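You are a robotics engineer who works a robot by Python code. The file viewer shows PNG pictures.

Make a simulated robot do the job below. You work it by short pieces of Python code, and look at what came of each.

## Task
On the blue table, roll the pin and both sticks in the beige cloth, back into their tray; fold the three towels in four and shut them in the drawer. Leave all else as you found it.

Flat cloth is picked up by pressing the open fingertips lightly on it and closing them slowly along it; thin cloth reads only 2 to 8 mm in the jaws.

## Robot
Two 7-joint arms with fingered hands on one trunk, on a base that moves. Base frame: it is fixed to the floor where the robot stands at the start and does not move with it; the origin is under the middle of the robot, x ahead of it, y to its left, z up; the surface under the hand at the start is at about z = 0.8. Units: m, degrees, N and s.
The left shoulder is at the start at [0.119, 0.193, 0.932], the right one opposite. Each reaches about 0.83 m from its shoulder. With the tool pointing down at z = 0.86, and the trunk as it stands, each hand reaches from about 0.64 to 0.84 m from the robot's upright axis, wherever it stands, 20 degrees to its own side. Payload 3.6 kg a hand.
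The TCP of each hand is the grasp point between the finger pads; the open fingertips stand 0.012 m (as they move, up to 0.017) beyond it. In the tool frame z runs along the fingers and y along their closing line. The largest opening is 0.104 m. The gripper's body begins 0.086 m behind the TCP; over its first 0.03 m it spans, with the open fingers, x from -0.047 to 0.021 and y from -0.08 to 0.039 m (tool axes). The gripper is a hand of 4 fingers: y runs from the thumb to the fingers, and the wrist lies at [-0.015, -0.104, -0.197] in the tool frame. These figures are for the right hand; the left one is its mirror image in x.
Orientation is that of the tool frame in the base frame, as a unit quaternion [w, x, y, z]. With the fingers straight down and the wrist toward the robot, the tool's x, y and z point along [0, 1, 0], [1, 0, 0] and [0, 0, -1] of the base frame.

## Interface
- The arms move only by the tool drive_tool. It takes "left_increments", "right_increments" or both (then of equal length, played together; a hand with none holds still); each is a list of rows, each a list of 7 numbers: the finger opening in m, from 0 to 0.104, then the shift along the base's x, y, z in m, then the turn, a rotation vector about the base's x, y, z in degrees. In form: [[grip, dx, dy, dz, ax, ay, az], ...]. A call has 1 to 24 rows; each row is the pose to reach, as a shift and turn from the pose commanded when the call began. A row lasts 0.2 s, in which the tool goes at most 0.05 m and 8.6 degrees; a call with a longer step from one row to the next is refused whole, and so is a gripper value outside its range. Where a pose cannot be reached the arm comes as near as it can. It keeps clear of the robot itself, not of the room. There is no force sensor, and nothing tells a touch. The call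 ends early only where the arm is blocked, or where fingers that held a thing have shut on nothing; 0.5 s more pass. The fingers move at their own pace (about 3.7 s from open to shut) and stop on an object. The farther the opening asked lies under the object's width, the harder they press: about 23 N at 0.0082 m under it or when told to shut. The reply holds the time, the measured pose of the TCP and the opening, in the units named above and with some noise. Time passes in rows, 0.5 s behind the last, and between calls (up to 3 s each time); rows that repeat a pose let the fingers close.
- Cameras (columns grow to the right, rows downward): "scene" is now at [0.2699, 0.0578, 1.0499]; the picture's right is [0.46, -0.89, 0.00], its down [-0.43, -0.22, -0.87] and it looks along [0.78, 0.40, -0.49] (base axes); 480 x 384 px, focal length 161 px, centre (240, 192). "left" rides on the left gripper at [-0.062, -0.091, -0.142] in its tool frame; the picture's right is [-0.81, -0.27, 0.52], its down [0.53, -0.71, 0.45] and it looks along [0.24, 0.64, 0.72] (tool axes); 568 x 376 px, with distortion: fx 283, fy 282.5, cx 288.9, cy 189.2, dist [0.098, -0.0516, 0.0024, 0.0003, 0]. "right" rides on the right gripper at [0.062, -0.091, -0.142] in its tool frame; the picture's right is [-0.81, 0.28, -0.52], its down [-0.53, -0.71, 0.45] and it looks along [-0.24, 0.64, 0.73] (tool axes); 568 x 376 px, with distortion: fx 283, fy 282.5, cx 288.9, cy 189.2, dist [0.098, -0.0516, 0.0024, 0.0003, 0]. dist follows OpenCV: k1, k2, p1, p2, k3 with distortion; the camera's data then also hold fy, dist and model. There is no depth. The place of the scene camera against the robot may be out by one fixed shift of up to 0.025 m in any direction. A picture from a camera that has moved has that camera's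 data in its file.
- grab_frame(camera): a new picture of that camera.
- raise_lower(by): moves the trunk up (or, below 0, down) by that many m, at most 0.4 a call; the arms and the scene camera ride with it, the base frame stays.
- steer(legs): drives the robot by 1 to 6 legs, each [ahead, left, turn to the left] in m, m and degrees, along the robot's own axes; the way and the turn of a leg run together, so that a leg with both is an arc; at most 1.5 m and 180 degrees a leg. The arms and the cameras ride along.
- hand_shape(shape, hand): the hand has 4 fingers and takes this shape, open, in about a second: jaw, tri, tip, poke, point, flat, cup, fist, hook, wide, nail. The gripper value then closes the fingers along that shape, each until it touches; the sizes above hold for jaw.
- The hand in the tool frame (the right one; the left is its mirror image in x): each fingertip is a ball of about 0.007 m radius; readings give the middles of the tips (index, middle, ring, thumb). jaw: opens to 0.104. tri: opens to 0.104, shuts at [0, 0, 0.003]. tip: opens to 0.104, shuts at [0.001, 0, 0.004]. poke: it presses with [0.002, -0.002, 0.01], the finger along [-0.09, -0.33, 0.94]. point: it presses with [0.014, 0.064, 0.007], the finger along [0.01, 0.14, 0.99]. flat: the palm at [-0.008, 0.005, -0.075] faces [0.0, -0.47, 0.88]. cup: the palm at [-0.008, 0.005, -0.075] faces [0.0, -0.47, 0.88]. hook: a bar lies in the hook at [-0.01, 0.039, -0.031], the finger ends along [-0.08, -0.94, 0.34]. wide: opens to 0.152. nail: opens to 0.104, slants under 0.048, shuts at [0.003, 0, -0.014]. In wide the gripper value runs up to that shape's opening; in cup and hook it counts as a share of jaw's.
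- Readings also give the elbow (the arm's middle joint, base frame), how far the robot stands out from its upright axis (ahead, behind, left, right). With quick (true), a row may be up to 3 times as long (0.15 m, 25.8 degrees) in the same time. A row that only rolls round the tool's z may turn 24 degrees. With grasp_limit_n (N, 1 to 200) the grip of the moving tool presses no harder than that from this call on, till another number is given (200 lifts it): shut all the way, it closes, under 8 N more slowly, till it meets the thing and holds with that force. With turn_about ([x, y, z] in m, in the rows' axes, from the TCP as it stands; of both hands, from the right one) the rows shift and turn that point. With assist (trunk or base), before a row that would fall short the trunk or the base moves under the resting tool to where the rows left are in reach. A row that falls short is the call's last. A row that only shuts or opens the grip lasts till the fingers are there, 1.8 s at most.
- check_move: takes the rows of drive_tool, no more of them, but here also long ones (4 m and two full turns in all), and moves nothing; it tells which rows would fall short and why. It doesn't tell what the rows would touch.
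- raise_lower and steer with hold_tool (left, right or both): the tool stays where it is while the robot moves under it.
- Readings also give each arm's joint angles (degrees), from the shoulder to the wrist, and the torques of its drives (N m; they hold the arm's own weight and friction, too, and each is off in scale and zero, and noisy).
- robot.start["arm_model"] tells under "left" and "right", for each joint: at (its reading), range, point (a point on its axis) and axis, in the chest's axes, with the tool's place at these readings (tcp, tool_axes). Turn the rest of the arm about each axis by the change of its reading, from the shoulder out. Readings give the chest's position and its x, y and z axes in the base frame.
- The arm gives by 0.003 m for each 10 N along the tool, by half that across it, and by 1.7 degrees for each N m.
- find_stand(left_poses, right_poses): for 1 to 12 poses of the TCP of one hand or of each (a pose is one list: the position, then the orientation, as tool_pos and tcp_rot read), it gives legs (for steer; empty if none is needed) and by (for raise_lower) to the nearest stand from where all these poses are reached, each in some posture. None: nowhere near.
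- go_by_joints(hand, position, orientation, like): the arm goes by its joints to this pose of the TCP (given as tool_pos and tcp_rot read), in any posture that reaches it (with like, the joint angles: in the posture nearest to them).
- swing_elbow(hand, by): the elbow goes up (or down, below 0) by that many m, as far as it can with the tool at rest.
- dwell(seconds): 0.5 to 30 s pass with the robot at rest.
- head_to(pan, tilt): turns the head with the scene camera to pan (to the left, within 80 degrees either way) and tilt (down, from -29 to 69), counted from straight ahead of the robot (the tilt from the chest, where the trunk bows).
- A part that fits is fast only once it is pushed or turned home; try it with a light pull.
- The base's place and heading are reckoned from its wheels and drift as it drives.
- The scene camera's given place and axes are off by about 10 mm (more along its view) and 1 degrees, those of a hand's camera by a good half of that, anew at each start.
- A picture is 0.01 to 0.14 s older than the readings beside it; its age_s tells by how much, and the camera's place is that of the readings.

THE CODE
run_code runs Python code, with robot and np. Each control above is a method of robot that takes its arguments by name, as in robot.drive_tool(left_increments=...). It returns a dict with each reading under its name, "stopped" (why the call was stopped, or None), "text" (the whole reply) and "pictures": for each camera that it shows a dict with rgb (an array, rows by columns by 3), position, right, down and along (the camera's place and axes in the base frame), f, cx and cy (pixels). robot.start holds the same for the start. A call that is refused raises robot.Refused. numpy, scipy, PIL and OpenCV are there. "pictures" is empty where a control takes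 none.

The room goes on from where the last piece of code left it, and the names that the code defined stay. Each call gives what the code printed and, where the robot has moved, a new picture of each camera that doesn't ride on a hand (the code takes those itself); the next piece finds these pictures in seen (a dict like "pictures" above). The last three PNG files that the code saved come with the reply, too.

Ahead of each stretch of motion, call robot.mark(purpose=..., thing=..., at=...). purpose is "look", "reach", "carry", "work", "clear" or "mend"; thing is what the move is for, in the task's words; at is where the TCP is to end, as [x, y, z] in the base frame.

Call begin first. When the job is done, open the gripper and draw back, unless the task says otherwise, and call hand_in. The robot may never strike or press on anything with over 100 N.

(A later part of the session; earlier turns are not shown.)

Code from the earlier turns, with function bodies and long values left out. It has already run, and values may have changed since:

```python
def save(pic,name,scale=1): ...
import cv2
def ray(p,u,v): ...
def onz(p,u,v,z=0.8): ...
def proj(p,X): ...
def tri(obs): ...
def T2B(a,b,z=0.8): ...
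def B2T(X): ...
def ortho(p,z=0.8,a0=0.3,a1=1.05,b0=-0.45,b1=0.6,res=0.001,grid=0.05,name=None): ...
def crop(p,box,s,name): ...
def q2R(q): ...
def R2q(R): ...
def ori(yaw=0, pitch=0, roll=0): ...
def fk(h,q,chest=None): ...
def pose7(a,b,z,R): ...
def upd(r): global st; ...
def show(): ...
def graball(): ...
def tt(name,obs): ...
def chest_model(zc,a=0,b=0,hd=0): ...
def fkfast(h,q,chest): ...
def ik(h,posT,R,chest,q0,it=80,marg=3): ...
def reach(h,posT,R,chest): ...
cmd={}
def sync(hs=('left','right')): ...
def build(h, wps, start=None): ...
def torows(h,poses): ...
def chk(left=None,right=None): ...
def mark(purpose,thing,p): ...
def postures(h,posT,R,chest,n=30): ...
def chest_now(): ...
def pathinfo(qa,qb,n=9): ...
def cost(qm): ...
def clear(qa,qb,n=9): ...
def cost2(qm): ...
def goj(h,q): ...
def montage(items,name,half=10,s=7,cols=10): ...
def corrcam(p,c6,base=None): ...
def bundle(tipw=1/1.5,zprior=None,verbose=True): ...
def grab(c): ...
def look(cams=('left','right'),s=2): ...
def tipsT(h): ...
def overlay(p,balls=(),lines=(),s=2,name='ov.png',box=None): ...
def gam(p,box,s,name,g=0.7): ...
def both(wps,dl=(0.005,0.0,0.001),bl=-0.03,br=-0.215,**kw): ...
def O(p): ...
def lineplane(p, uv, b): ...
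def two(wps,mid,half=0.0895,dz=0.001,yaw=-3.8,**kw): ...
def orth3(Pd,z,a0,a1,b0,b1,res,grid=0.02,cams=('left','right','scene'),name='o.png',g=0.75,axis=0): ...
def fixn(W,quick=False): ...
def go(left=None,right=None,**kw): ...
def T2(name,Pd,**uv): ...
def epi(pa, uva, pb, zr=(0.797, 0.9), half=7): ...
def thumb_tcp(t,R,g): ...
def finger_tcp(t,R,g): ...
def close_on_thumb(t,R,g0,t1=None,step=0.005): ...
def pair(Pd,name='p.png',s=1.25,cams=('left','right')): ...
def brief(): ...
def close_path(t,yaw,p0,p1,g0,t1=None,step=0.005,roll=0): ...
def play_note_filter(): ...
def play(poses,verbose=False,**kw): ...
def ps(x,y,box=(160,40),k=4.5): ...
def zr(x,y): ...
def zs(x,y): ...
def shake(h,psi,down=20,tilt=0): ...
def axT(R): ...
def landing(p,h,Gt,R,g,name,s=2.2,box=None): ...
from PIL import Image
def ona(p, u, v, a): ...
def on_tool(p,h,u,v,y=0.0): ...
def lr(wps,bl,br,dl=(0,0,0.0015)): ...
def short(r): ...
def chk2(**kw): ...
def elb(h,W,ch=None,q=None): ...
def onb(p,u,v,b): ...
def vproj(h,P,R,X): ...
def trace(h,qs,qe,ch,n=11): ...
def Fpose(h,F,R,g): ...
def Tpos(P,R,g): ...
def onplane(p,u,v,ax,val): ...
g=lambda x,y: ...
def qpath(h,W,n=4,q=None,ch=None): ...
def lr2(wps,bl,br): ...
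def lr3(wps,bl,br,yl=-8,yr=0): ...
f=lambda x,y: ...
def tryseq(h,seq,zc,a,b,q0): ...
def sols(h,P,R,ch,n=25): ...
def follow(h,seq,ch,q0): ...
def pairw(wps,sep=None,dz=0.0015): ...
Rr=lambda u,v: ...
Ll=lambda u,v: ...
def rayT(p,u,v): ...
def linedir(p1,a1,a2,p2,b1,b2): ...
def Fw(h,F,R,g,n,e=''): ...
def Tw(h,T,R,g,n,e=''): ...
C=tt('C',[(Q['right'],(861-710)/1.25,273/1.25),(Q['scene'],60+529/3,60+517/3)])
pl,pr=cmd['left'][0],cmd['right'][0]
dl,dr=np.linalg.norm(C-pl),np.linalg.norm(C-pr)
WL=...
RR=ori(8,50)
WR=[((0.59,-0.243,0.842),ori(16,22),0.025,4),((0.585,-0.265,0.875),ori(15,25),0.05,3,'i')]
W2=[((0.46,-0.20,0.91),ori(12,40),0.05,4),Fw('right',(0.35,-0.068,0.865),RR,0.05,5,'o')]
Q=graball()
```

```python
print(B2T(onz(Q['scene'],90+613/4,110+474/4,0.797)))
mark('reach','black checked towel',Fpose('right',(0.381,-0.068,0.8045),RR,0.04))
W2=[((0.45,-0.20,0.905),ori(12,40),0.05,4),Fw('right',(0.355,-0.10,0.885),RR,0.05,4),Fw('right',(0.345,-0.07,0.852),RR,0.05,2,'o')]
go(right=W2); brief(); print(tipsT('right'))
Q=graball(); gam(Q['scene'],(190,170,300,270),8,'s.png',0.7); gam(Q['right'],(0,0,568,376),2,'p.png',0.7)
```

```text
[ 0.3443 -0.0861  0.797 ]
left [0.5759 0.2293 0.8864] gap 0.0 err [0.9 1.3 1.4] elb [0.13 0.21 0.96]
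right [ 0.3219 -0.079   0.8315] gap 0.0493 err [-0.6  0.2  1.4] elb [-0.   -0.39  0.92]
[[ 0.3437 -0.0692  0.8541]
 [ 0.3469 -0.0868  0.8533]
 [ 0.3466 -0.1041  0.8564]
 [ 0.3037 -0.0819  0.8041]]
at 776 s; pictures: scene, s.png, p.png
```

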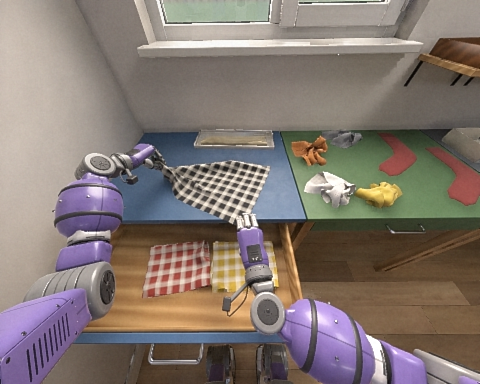

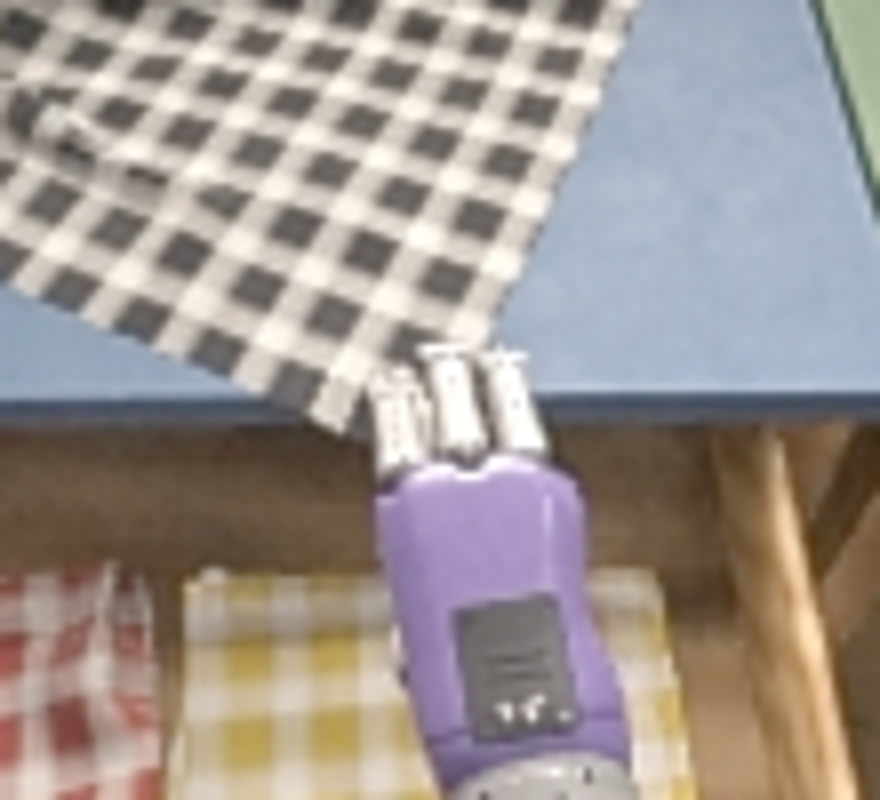

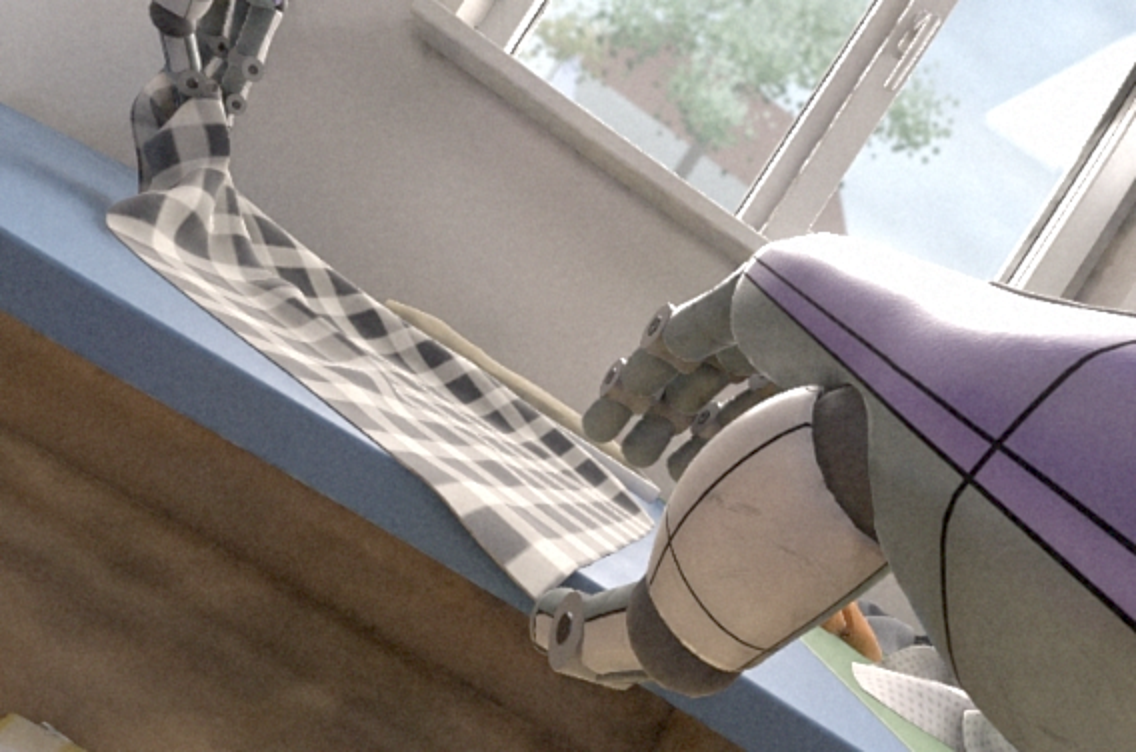

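```python
WR=[Fw('right',(0.348,-0.068,0.826),RR,0.05,2,'i'),Fw('right',(0.380,-0.068,0.819),RR,0.05,2),Fw('right',(0.385,-0.068,0.8045),RR,0.045,3,'og'),
    Fw('right',(0.380,-0.068,0.8045),RR,0.02,5,'g'),Fw('right',(0.376,-0.068,0.8055),RR,0.0,5,'g'),(None,None,0.0,3)]
print(elb('right',WR))
go(right=WR,grasp_limit_n=14); brief(); print(tipsT('right'))
Q=graball(); gam(Q['scene'],(190,170,300,270),8,'s.png',0.7); gam(Q['right'],(100,80,430,376),3,'p.png',0.7)
```

```text
[(0.0, -0.38, 103), (0.0, -0.37, 99), (0.0, -0.37, 95), (0.0, -0.37, 97), (0.0, -0.37, 99), (0.0, -0.37, 99)]
left [0.5755 0.229  0.8865] gap 0.0 err [0.5 1.  1.5] elb [0.13 0.21 0.96]
right [ 0.3701 -0.0748  0.8089] gap 0.0 err [0.8 0.1 6.2] elb [ 0.03 -0.37  0.92]
[[ 0.3771 -0.0672  0.8094]
 [ 0.3793 -0.0842  0.8091]
 [ 0.3748 -0.1026  0.8085]
 [ 0.3678 -0.0739  0.8009]]
at 781 s; pictures: scene, s.png, p.png
```

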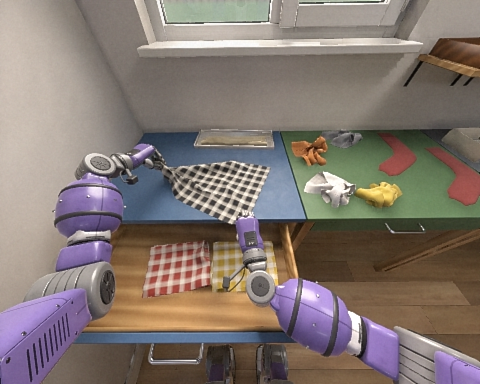

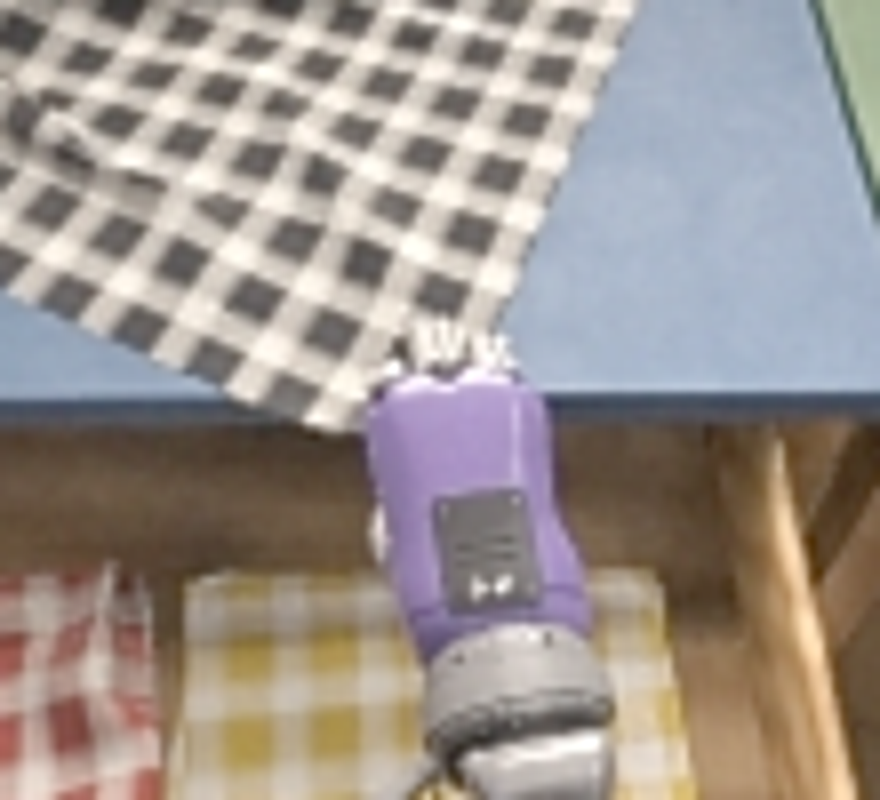

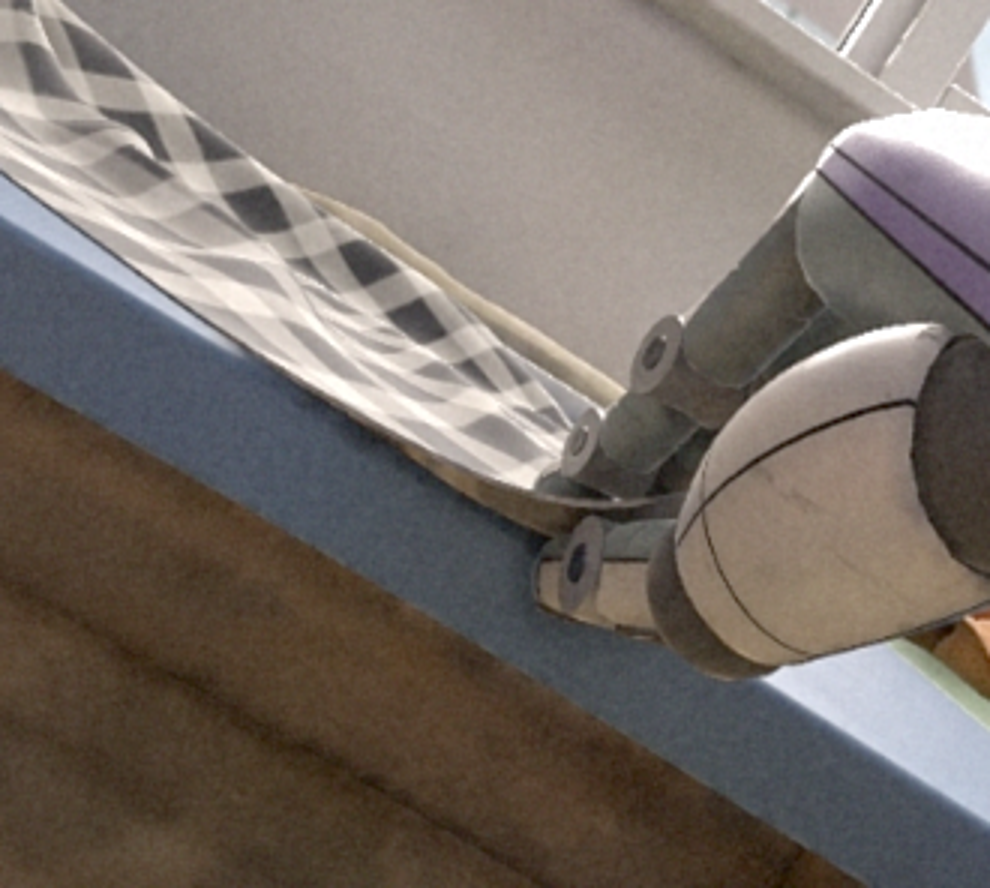

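```python
WL=[((0.565,0.222,0.92),ori(-19,28),0.0,3,'i'),((0.52,0.20,1.04),ori(-22,26),0.0,4),((0.47,0.185,1.15),ori(-25,22),0.0,5,'o')]
WR=[((0.378,-0.085,0.87),ori(10,47),0.0,3,'i'),((0.43,-0.15,1.02),ori(17,34),0.0,4),((0.465,-0.20,1.15),ori(24,22),0.0,5,'o')]
print(elb('left',WL),elb('right',WR),chk2(left=WL,right=WR))
mark('work','black checked towel',(0.465,-0.20,1.15))
go(left=WL,right=WR,grasp_limit_n=14); brief()
Q=graball(); gam(Q['scene'],(80,40,360,260),4,'s.png',0.7); pair(Q)
```

```text
[(0.0, 0.22, 81), (0.0, 0.24, 101), (0.0, 0.27, 109)] [(0.0, -0.39, 115), (0.0, -0.47, 134), (0.0, -0.48, 120)] every row is in reach
left [0.4709 0.1861 1.1516] gap 0.0 err [0.9 1.1 1.6] elb [0.18 0.26 1.04]
right [ 0.4652 -0.2002  1.1516] gap 0.0 err [ 0.2 -0.2  1.6] elb [ 0.2  -0.49  1.12]
at 784 s; pictures: scene, s.png, p.png
```

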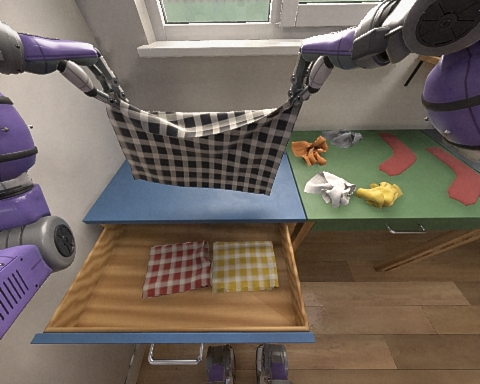

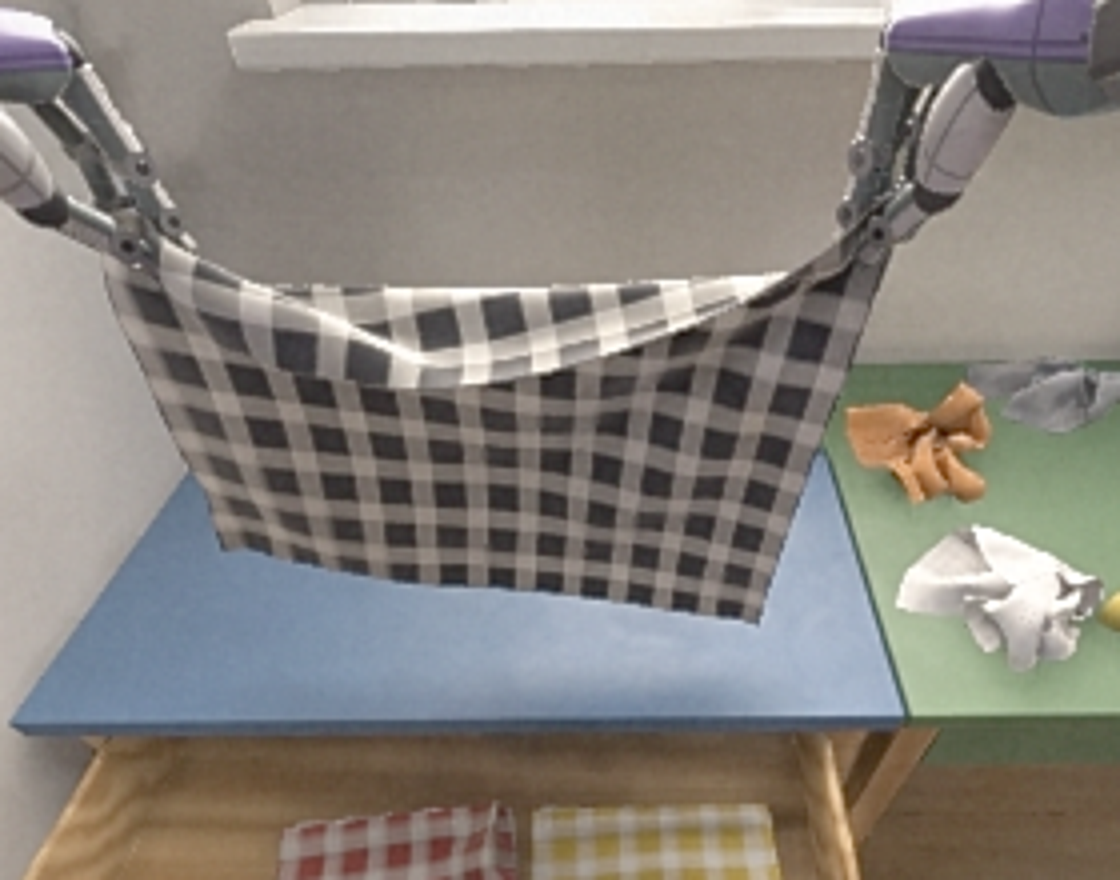

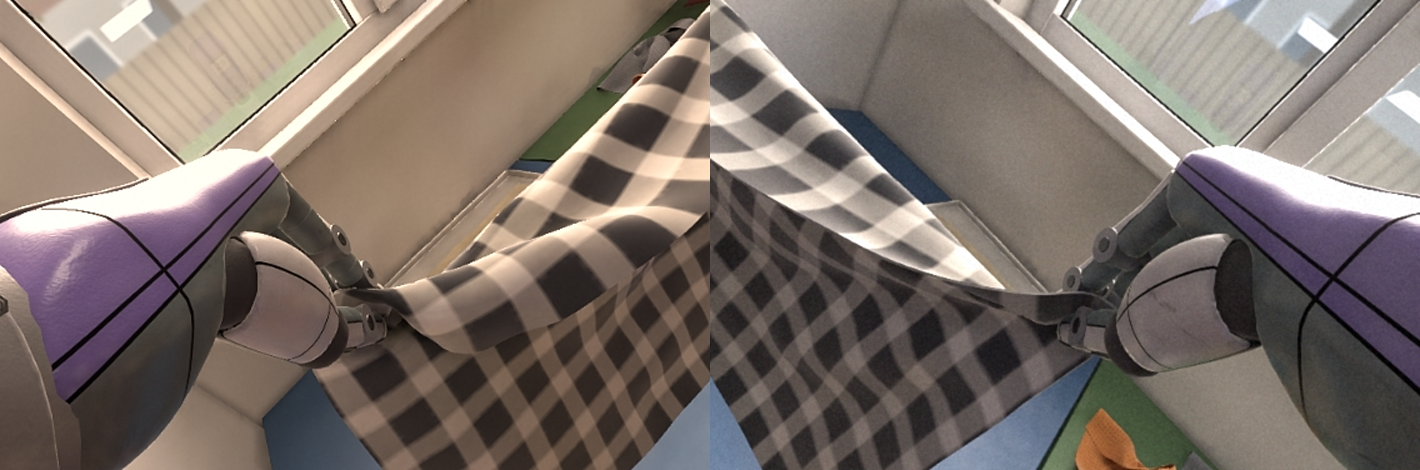

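```python
S=Q['scene']
HL=tt('hemR',[(Q['right'],0,0),(S,0,0)]) if False else None
for a in (0.46,0.48,0.50,0.52): print(a,ona(S,80+222/4,40+549/4,a),ona(S,80+760/4,40+624/4,a))
print('cowl',ona(S,80+420/4,40+388/4,0.43),ona(S,80+420/4,40+388/4,0.45))
WL=[((0.47,0.197,1.15),ori(-27,20),0.0,3,'o')]
WR=[((0.465,-0.211,1.15),ori(27,20),0.0,3,'o')]
go(left=WL,right=WR,grasp_limit_n=14); brief()
Q=graball(); gam(Q['scene'],(80,40,360,260),4,'s.png',0.7); pair(Q)
```

```text
0.46 [0.46   0.2549 0.9344] [ 0.46   -0.188   0.8245]
0.48 [0.48   0.2729 0.9153] [ 0.48   -0.1938  0.7995]
0.5 [0.5    0.2909 0.8962] [ 0.5    -0.1996  0.7745]
0.52 [0.52   0.3089 0.877 ] [ 0.52   -0.2054  0.7494]
cowl [0.43   0.0473 1.089 ] [0.45   0.0548 1.0772]
left [0.4706 0.198  1.1509] gap 0.0 err [0.6 1.  0.9] elb [0.19 0.27 1.05]
right [ 0.4647 -0.2099  1.1517] gap 0.0 err [-0.3  1.1  1.7] elb [ 0.19 -0.49  1.13]
at 788 s; pictures: scene, s.png, p.png
```

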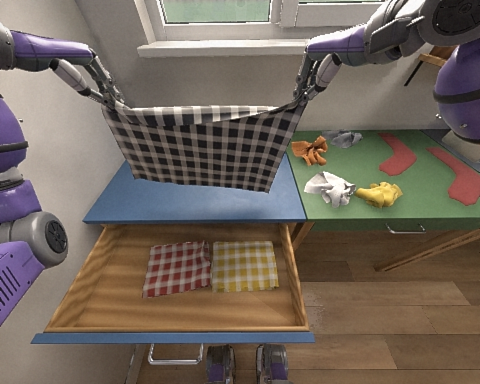

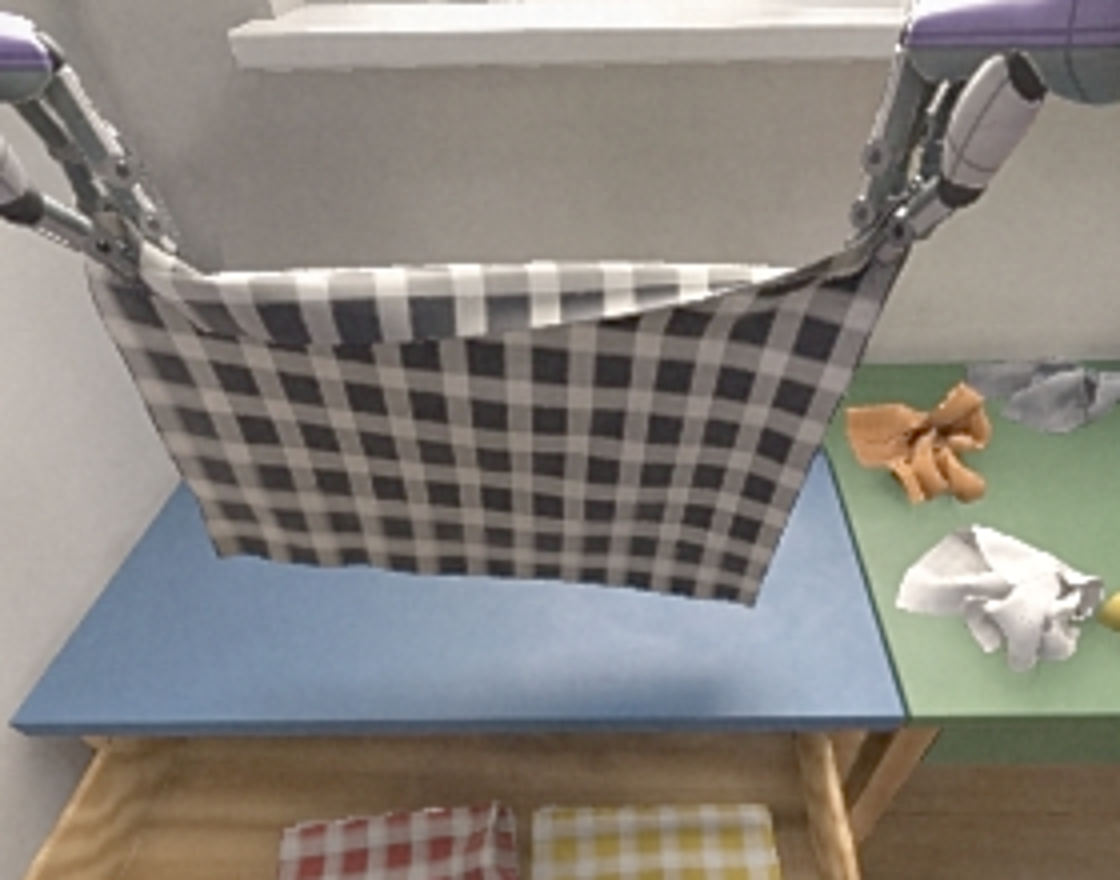

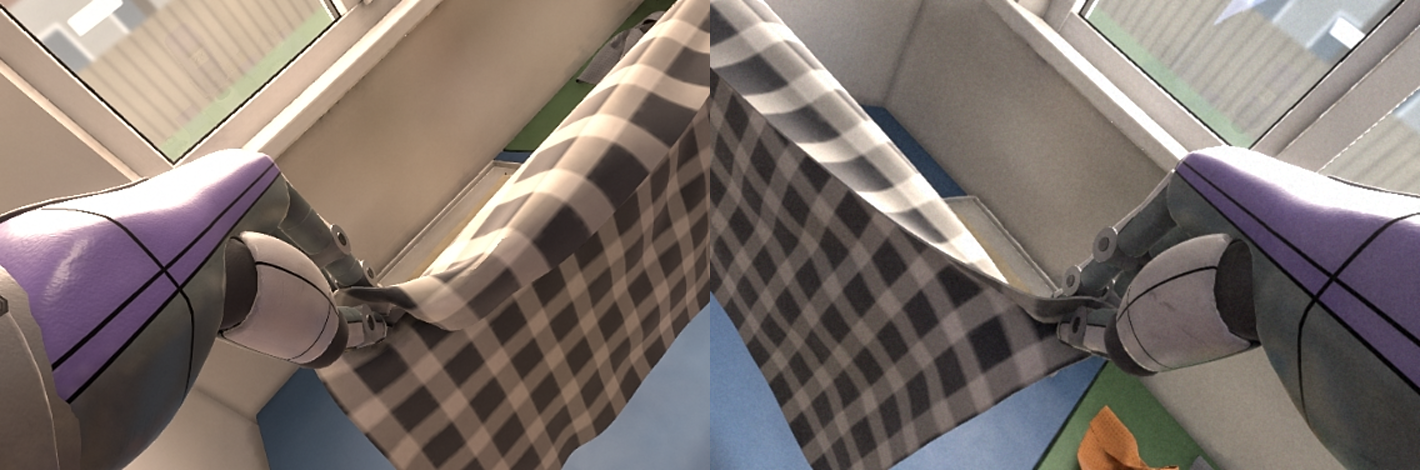

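```python
S=Q['scene'];R_=Q['right'];L_=Q['left']
HR=tt('hemR',[(R_,84.5,377.5),(S,80+754/4,40+605/4)])
print(np.linalg.norm(HR-cmd['right'][0]))
for a in (0.45,0.47,0.49): 
    X=ona(S,80+218/4,40+555/4,a); print(X,np.linalg.norm(X-cmd['left'][0]),np.linalg.norm(X-HR))
# front view on plane a=0.47
bb=np.arange(0.30,-0.28,-0.0006); zz=np.arange(1.2,0.8,-0.0006)
Z,Bb=np.meshgrid(zz,bb,indexing='ij')
uv=proj(S,T2B(0.472+0*Z,Bb,Z)).astype(np.float32)
im=cv2.remap(np.asarray(S['rgb']).astype(np.uint8),uv[...,0],uv[...,1],cv2.INTER_CUBIC)
im=(255*(im/255.)**0.7).astype(np.uint8)
for z in np.arange(0.8,1.2,0.05):
    y=int((1.2-z)/0.0006); cv2.line(im,(0,y),(30,y),(255,255,0),1); cv2.putText(im,'%.2f'%z,(2,y-2),0,0.4,(255,255,0),1)
Image.fromarray(im).save('o.png')
gam(L_,(200,100,568,376),3,'p.png',0.7)
```

```text
hemR [ 0.4372 -0.161   0.8921] [0.0134 0.0134]
0.26414927646527747
[0.45   0.2524 0.9376] 0.22040746830393945 0.41614392446943205
[0.47   0.2708 0.9181] 0.2433278046207453 0.43383705306951553
[0.49   0.2892 0.8987] 0.2684604616821043 0.45330678566163163
at 788 s; pictures: o.png, p.png
```

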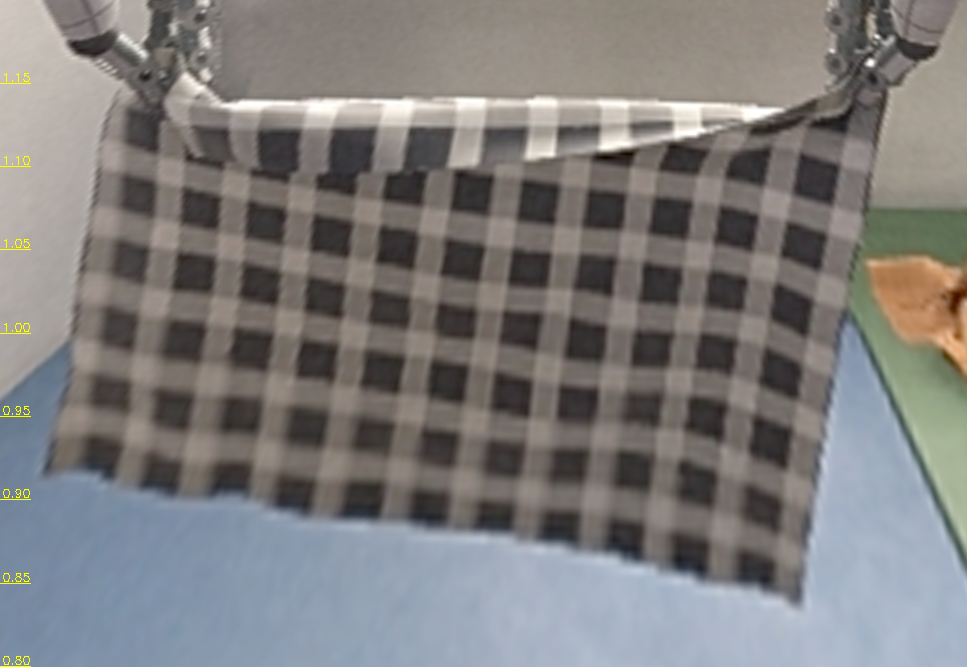

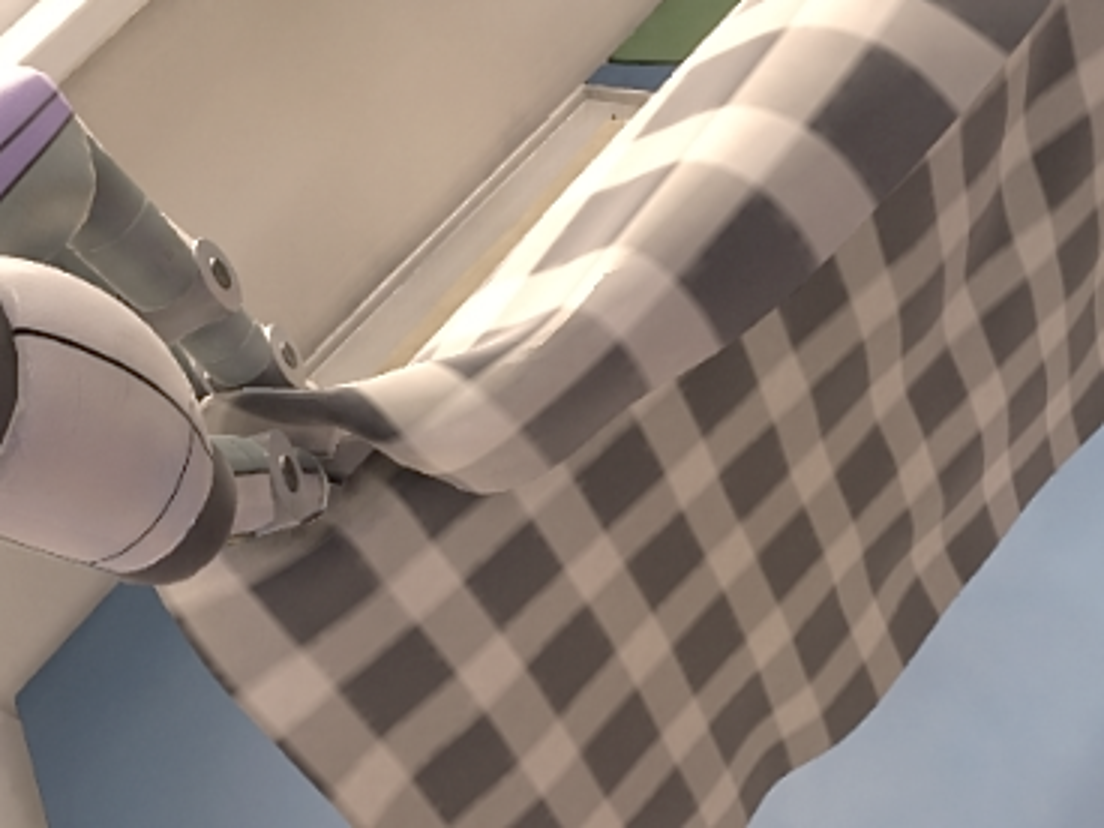

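```python
bl,br=0.192,-0.213
WL=[((0.39,bl,1.105),ori(-32,12),0.0,4,'i'),((0.352,bl,1.07),ori(-35,8),0.0,2),((0.352,bl,1.022),ori(-35,8),0.0,3,'o')]
WR=[((0.385,br,1.14),ori(30,12),0.0,4,'i'),((0.345,br,1.12),ori(32,6),0.0,2),((0.342,br,1.072),ori(32,6),0.0,3,'o')]
FL=[((0.435,bl,1.02),ori(-34,8),0.0,3,'i'),((0.487,bl,0.99),ori(-33,6),0.0,2),((0.55,bl,0.948),ori(-32,4),0.0,3),((0.612,bl,0.908),ori(-30,2),0.0,3,'o')]
FR=[((0.44,br,1.068),ori(31,7),0.0,3,'i'),((0.50,br,1.036),ori(30,6),0.0,2),((0.57,br,0.992),ori(28,4),0.0,3),((0.638,br,0.947),ori(26,2),0.0,3,'o')]
print(elb('left',WL+FL),elb('right',WR+FR),chk2(left=WL+FL,right=WR+FR))
```

```text
[(0.0, 0.28, 118), (0.0, 0.29, 124), (0.0, 0.27, 124), (0.0, 0.27, 107), (0.0, 0.25, 94), (0.0, 0.23, 73), (0.0, 0.2, 42)] [(0.0, -0.51, 129), (0.0, -0.52, 134), (0.0, -0.53, 137), (0.0, -0.49, 117), (0.0, -0.47, 102), (0.0, -0.42, 80), (0.0, -0.35, 48)] every row is in reach
at 789 s; pictures: scene
```

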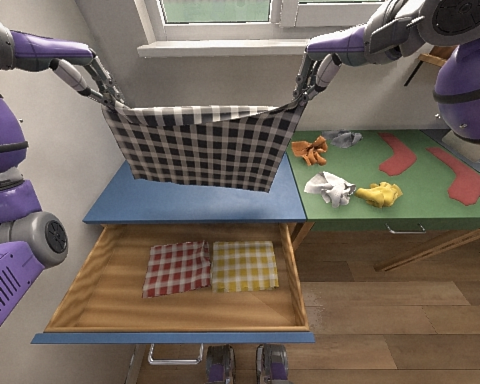

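```python
FL=[((0.435,bl,1.02),ori(-35,9),0.0,3,'i'),((0.487,bl,0.99),ori(-35,10),0.0,2),((0.55,bl,0.948),ori(-35,12),0.0,3),((0.612,bl,0.908),ori(-35,14),0.0,3,'o')]
FR=[((0.44,br,1.068),ori(32,8),0.0,3,'i'),((0.50,br,1.036),ori(31,10),0.0,2),((0.57,br,0.992),ori(30,12),0.0,3),((0.638,br,0.947),ori(30,14),0.0,3,'o')]
mark('work','black checked towel',(0.638,br,0.947))
go(left=WL,right=WR,grasp_limit_n=14); brief()
Q0=graball(); gam(Q0['scene'],(60,90,360,280),3,'s0.png',0.7)
S=Q0['scene']
```

```text
left [0.3528 0.193  1.0238] gap 0.0 err [0.8 1.  1.8] elb [0.05 0.33 1.01]
right [ 0.3414 -0.212   1.0737] gap 0.0 err [-0.6  1.   1.7] elb [ 0.15 -0.53  1.12]
at 792 s; pictures: scene, s0.png
```

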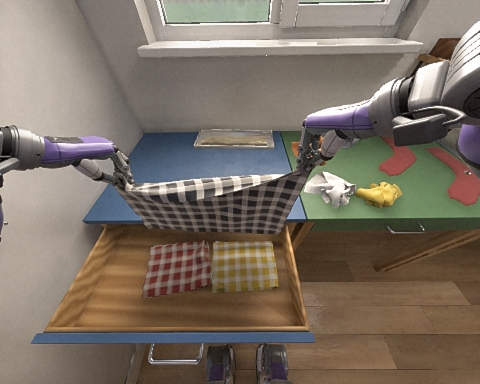

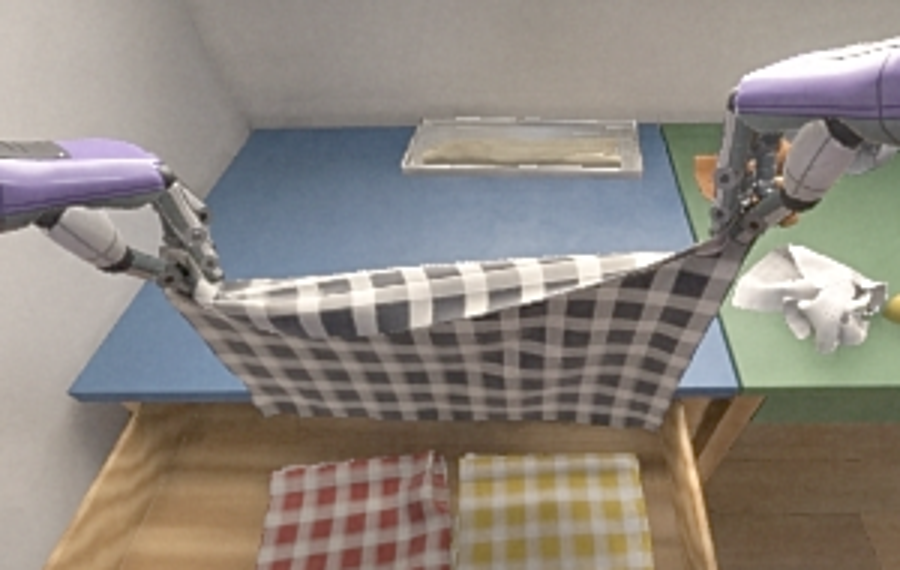

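```python
go(left=FL,right=FR,grasp_limit_n=14); brief()
Q=graball(); gam(Q['scene'],(100,100,330,250),4.5,'s.png',0.7); ortho(Q['scene'],0.80,0.33,0.75,-0.32,0.32,0.0006,0.05,'o.png'); pair(Q)
```

```text
left [0.6129 0.1922 0.9089] gap 0.0 err [0.9 0.2 0.9] elb [0.22 0.23 1.06]
right [ 0.6378 -0.2119  0.9489] gap 0.0 err [-0.2  1.1  1.9] elb [ 0.24 -0.39  1.08]
at 796 s; pictures: scene, s.png, o.png, p.png
```

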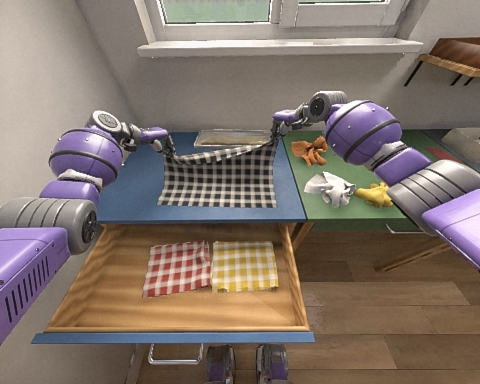

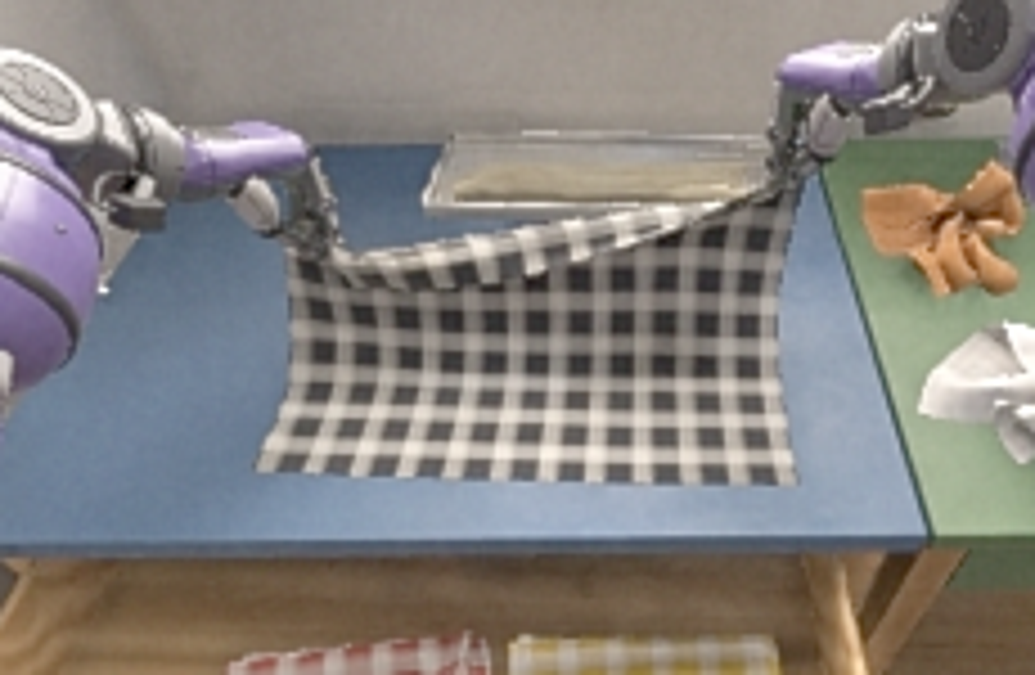

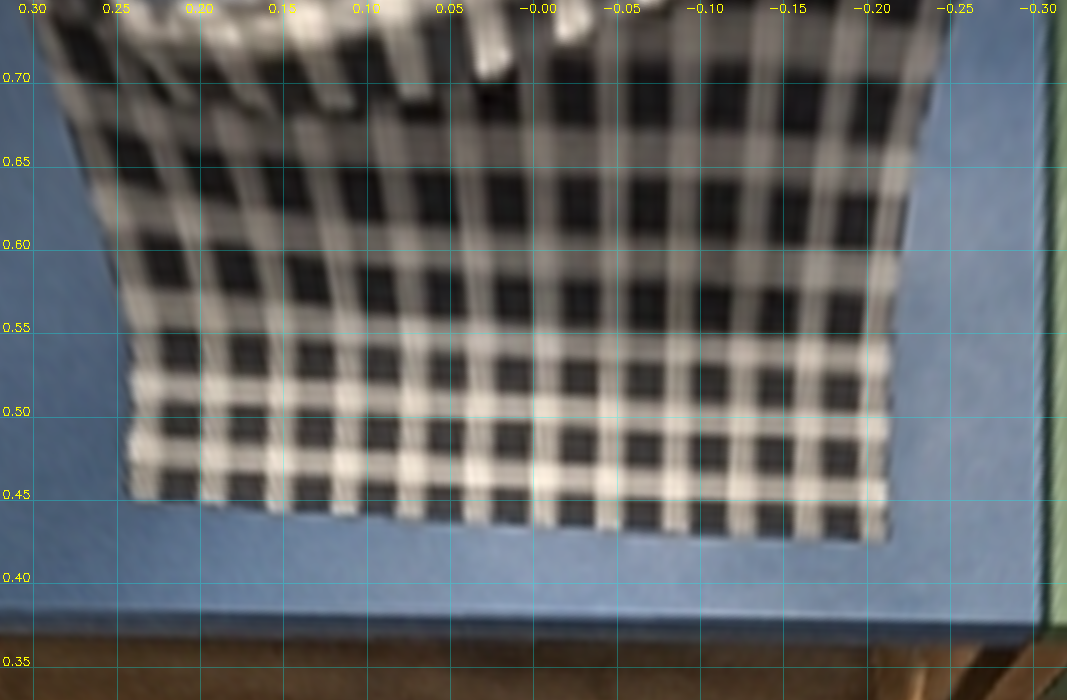

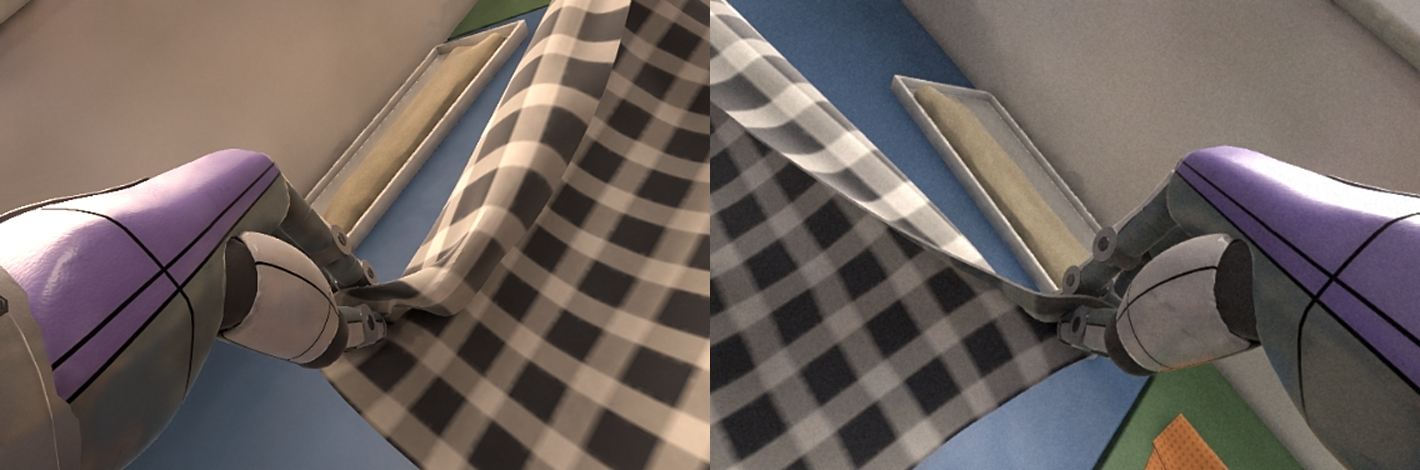

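```python
BL=[((0.597,0.197,0.897),ori(-37,20),0.0,2,'i'),((0.55,0.204,0.885),ori(-41,30),0.0,3),((0.503,0.209,0.866),ori(-45,42),0.0,3,'o')]
BR=[((0.607,-0.208,0.925),ori(31,20),0.0,2,'i'),((0.53,-0.20,0.89),ori(33,31),0.0,3),((0.462,-0.193,0.858),ori(35,42),0.0,3,'o')]
print(elb('left',BL),elb('right',BR),chk2(left=BL,right=BR))
mark('work','black checked towel',(0.455,-0.193,0.828))
e=elb('left',BL)
if max(x[1] for x in e)<0.39:
    go(left=BL,right=BR,grasp_limit_n=14); brief()
    Q=graball(); gam(Q['scene'],(100,100,330,250),4.5,'s.png',0.7); ortho(Q['scene'],0.80,0.33,0.75,-0.32,0.32,0.0006,0.05,'o.png'); pair(Q)
```

```text
[(0.0, 0.24, 52), (0.0, 0.25, 62), (0.0, 0.25, 62)] [(0.0, -0.42, 74), (0.0, -0.46, 94), (0.0, -0.48, 101)] every row is in reach
left [0.5036 0.2099 0.8671] gap 0.0 err [0.6 0.9 1.1] elb [0.1  0.25 0.96]
right [ 0.4617 -0.1933  0.8597] gap 0.0 err [-0.3 -0.3  1.7] elb [ 0.05 -0.48  0.98]
at 798 s; pictures: scene, s.png, o.png, p.png
```

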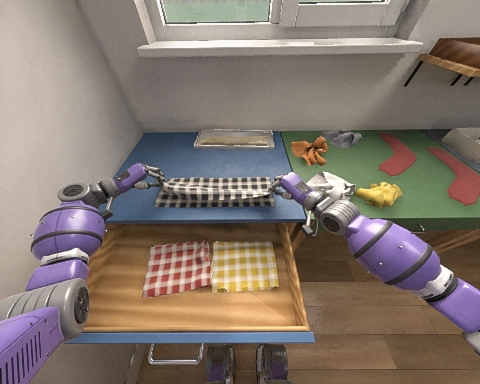

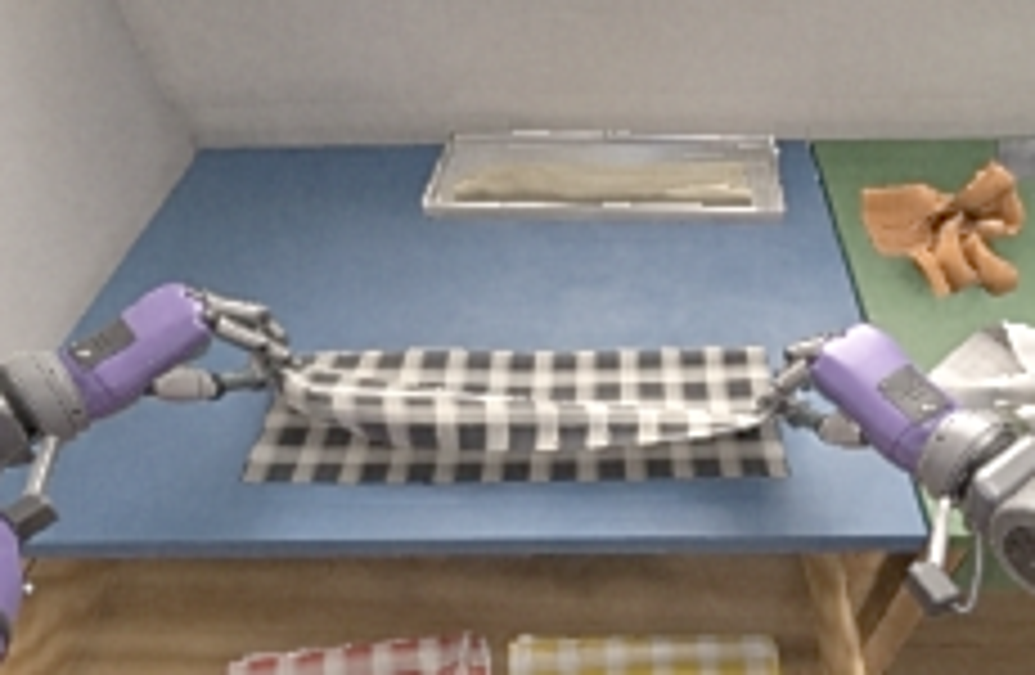

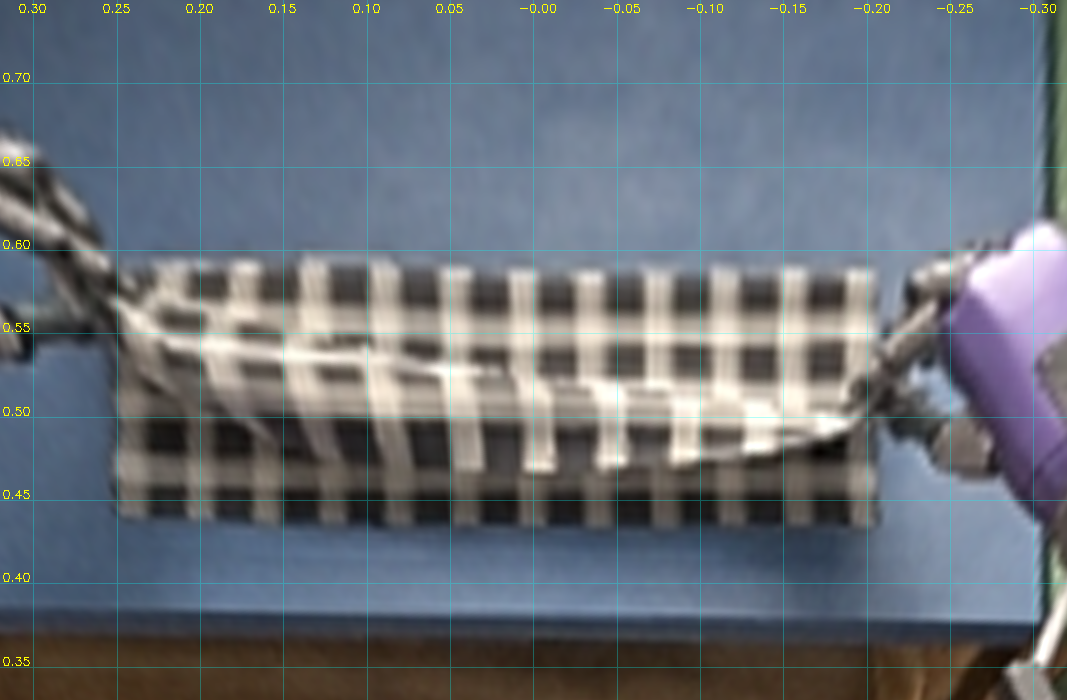

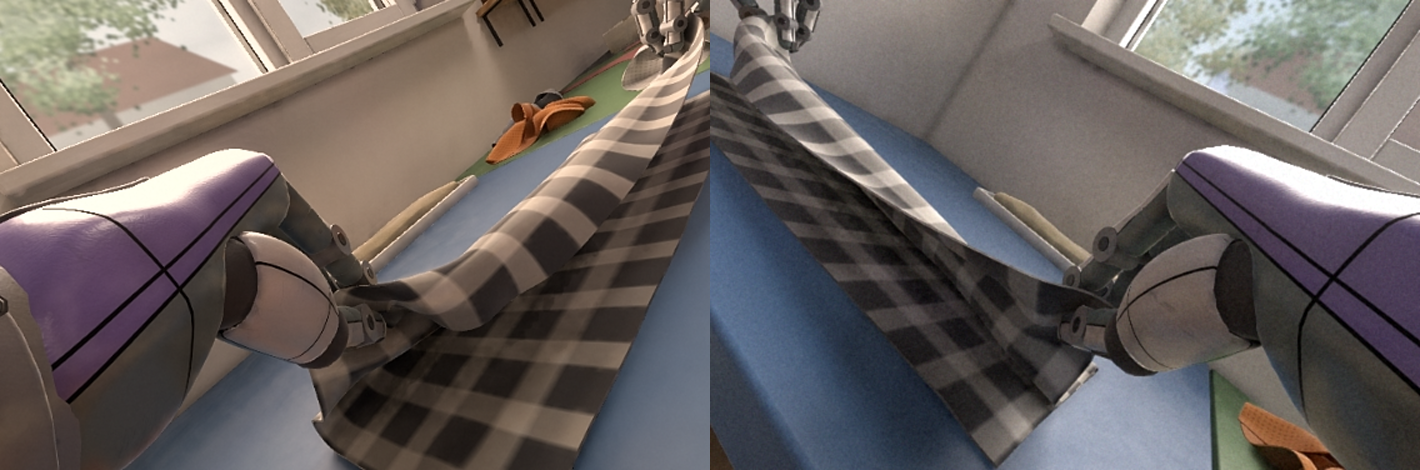

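```python
BL=[((0.484,0.215,0.858),ori(-47,46),0.0,2,'i'),((0.484,0.216,0.842),ori(-47,47),0.0,2),((0.492,0.216,0.827),ori(-47,47),0.0,2,'o')]
BR=[((0.455,-0.188,0.852),ori(35,44),0.0,2,'i'),((0.456,-0.187,0.839),ori(35,44),0.0,2),((0.461,-0.187,0.827),ori(35,44),0.0,2,'o')]
print(elb('left',BL),elb('right',BR))
go(left=BL,right=BR,grasp_limit_n=14); brief(); print(tipsT('left'),tipsT('right'))
Q=graball(); gam(Q['scene'],(100,130,330,240),4.5,'s.png',0.7); ortho(Q['scene'],0.81,0.36,0.68,-0.30,0.32,0.0006,0.05,'o.png'); pair(Q)
```

```text
[(0.0, 0.25, 59), (0.0, 0.24, 54), (0.0, 0.24, 46)] [(0.0, -0.47, 100), (0.0, -0.47, 98), (0.0, -0.47, 94)]
left [0.4929 0.2169 0.8283] gap 0.0 err [0.9 0.9 1.3] elb [0.12 0.24 0.97]
right [ 0.4612 -0.1867  0.8285] gap 0.0 err [0.2 0.3 1.5] elb [ 0.06 -0.47  0.97]
[[0.4934 0.2059 0.8302]
 [0.5062 0.2208 0.828 ]
 [0.5136 0.2359 0.8276]
 [0.4917 0.2182 0.8214]] [[ 0.4587 -0.175   0.828 ]
 [ 0.4707 -0.1932  0.8256]
 [ 0.4779 -0.2094  0.828 ]
 [ 0.4585 -0.1856  0.8235]]
at 800 s; pictures: scene, s.png, o.png, p.png
```

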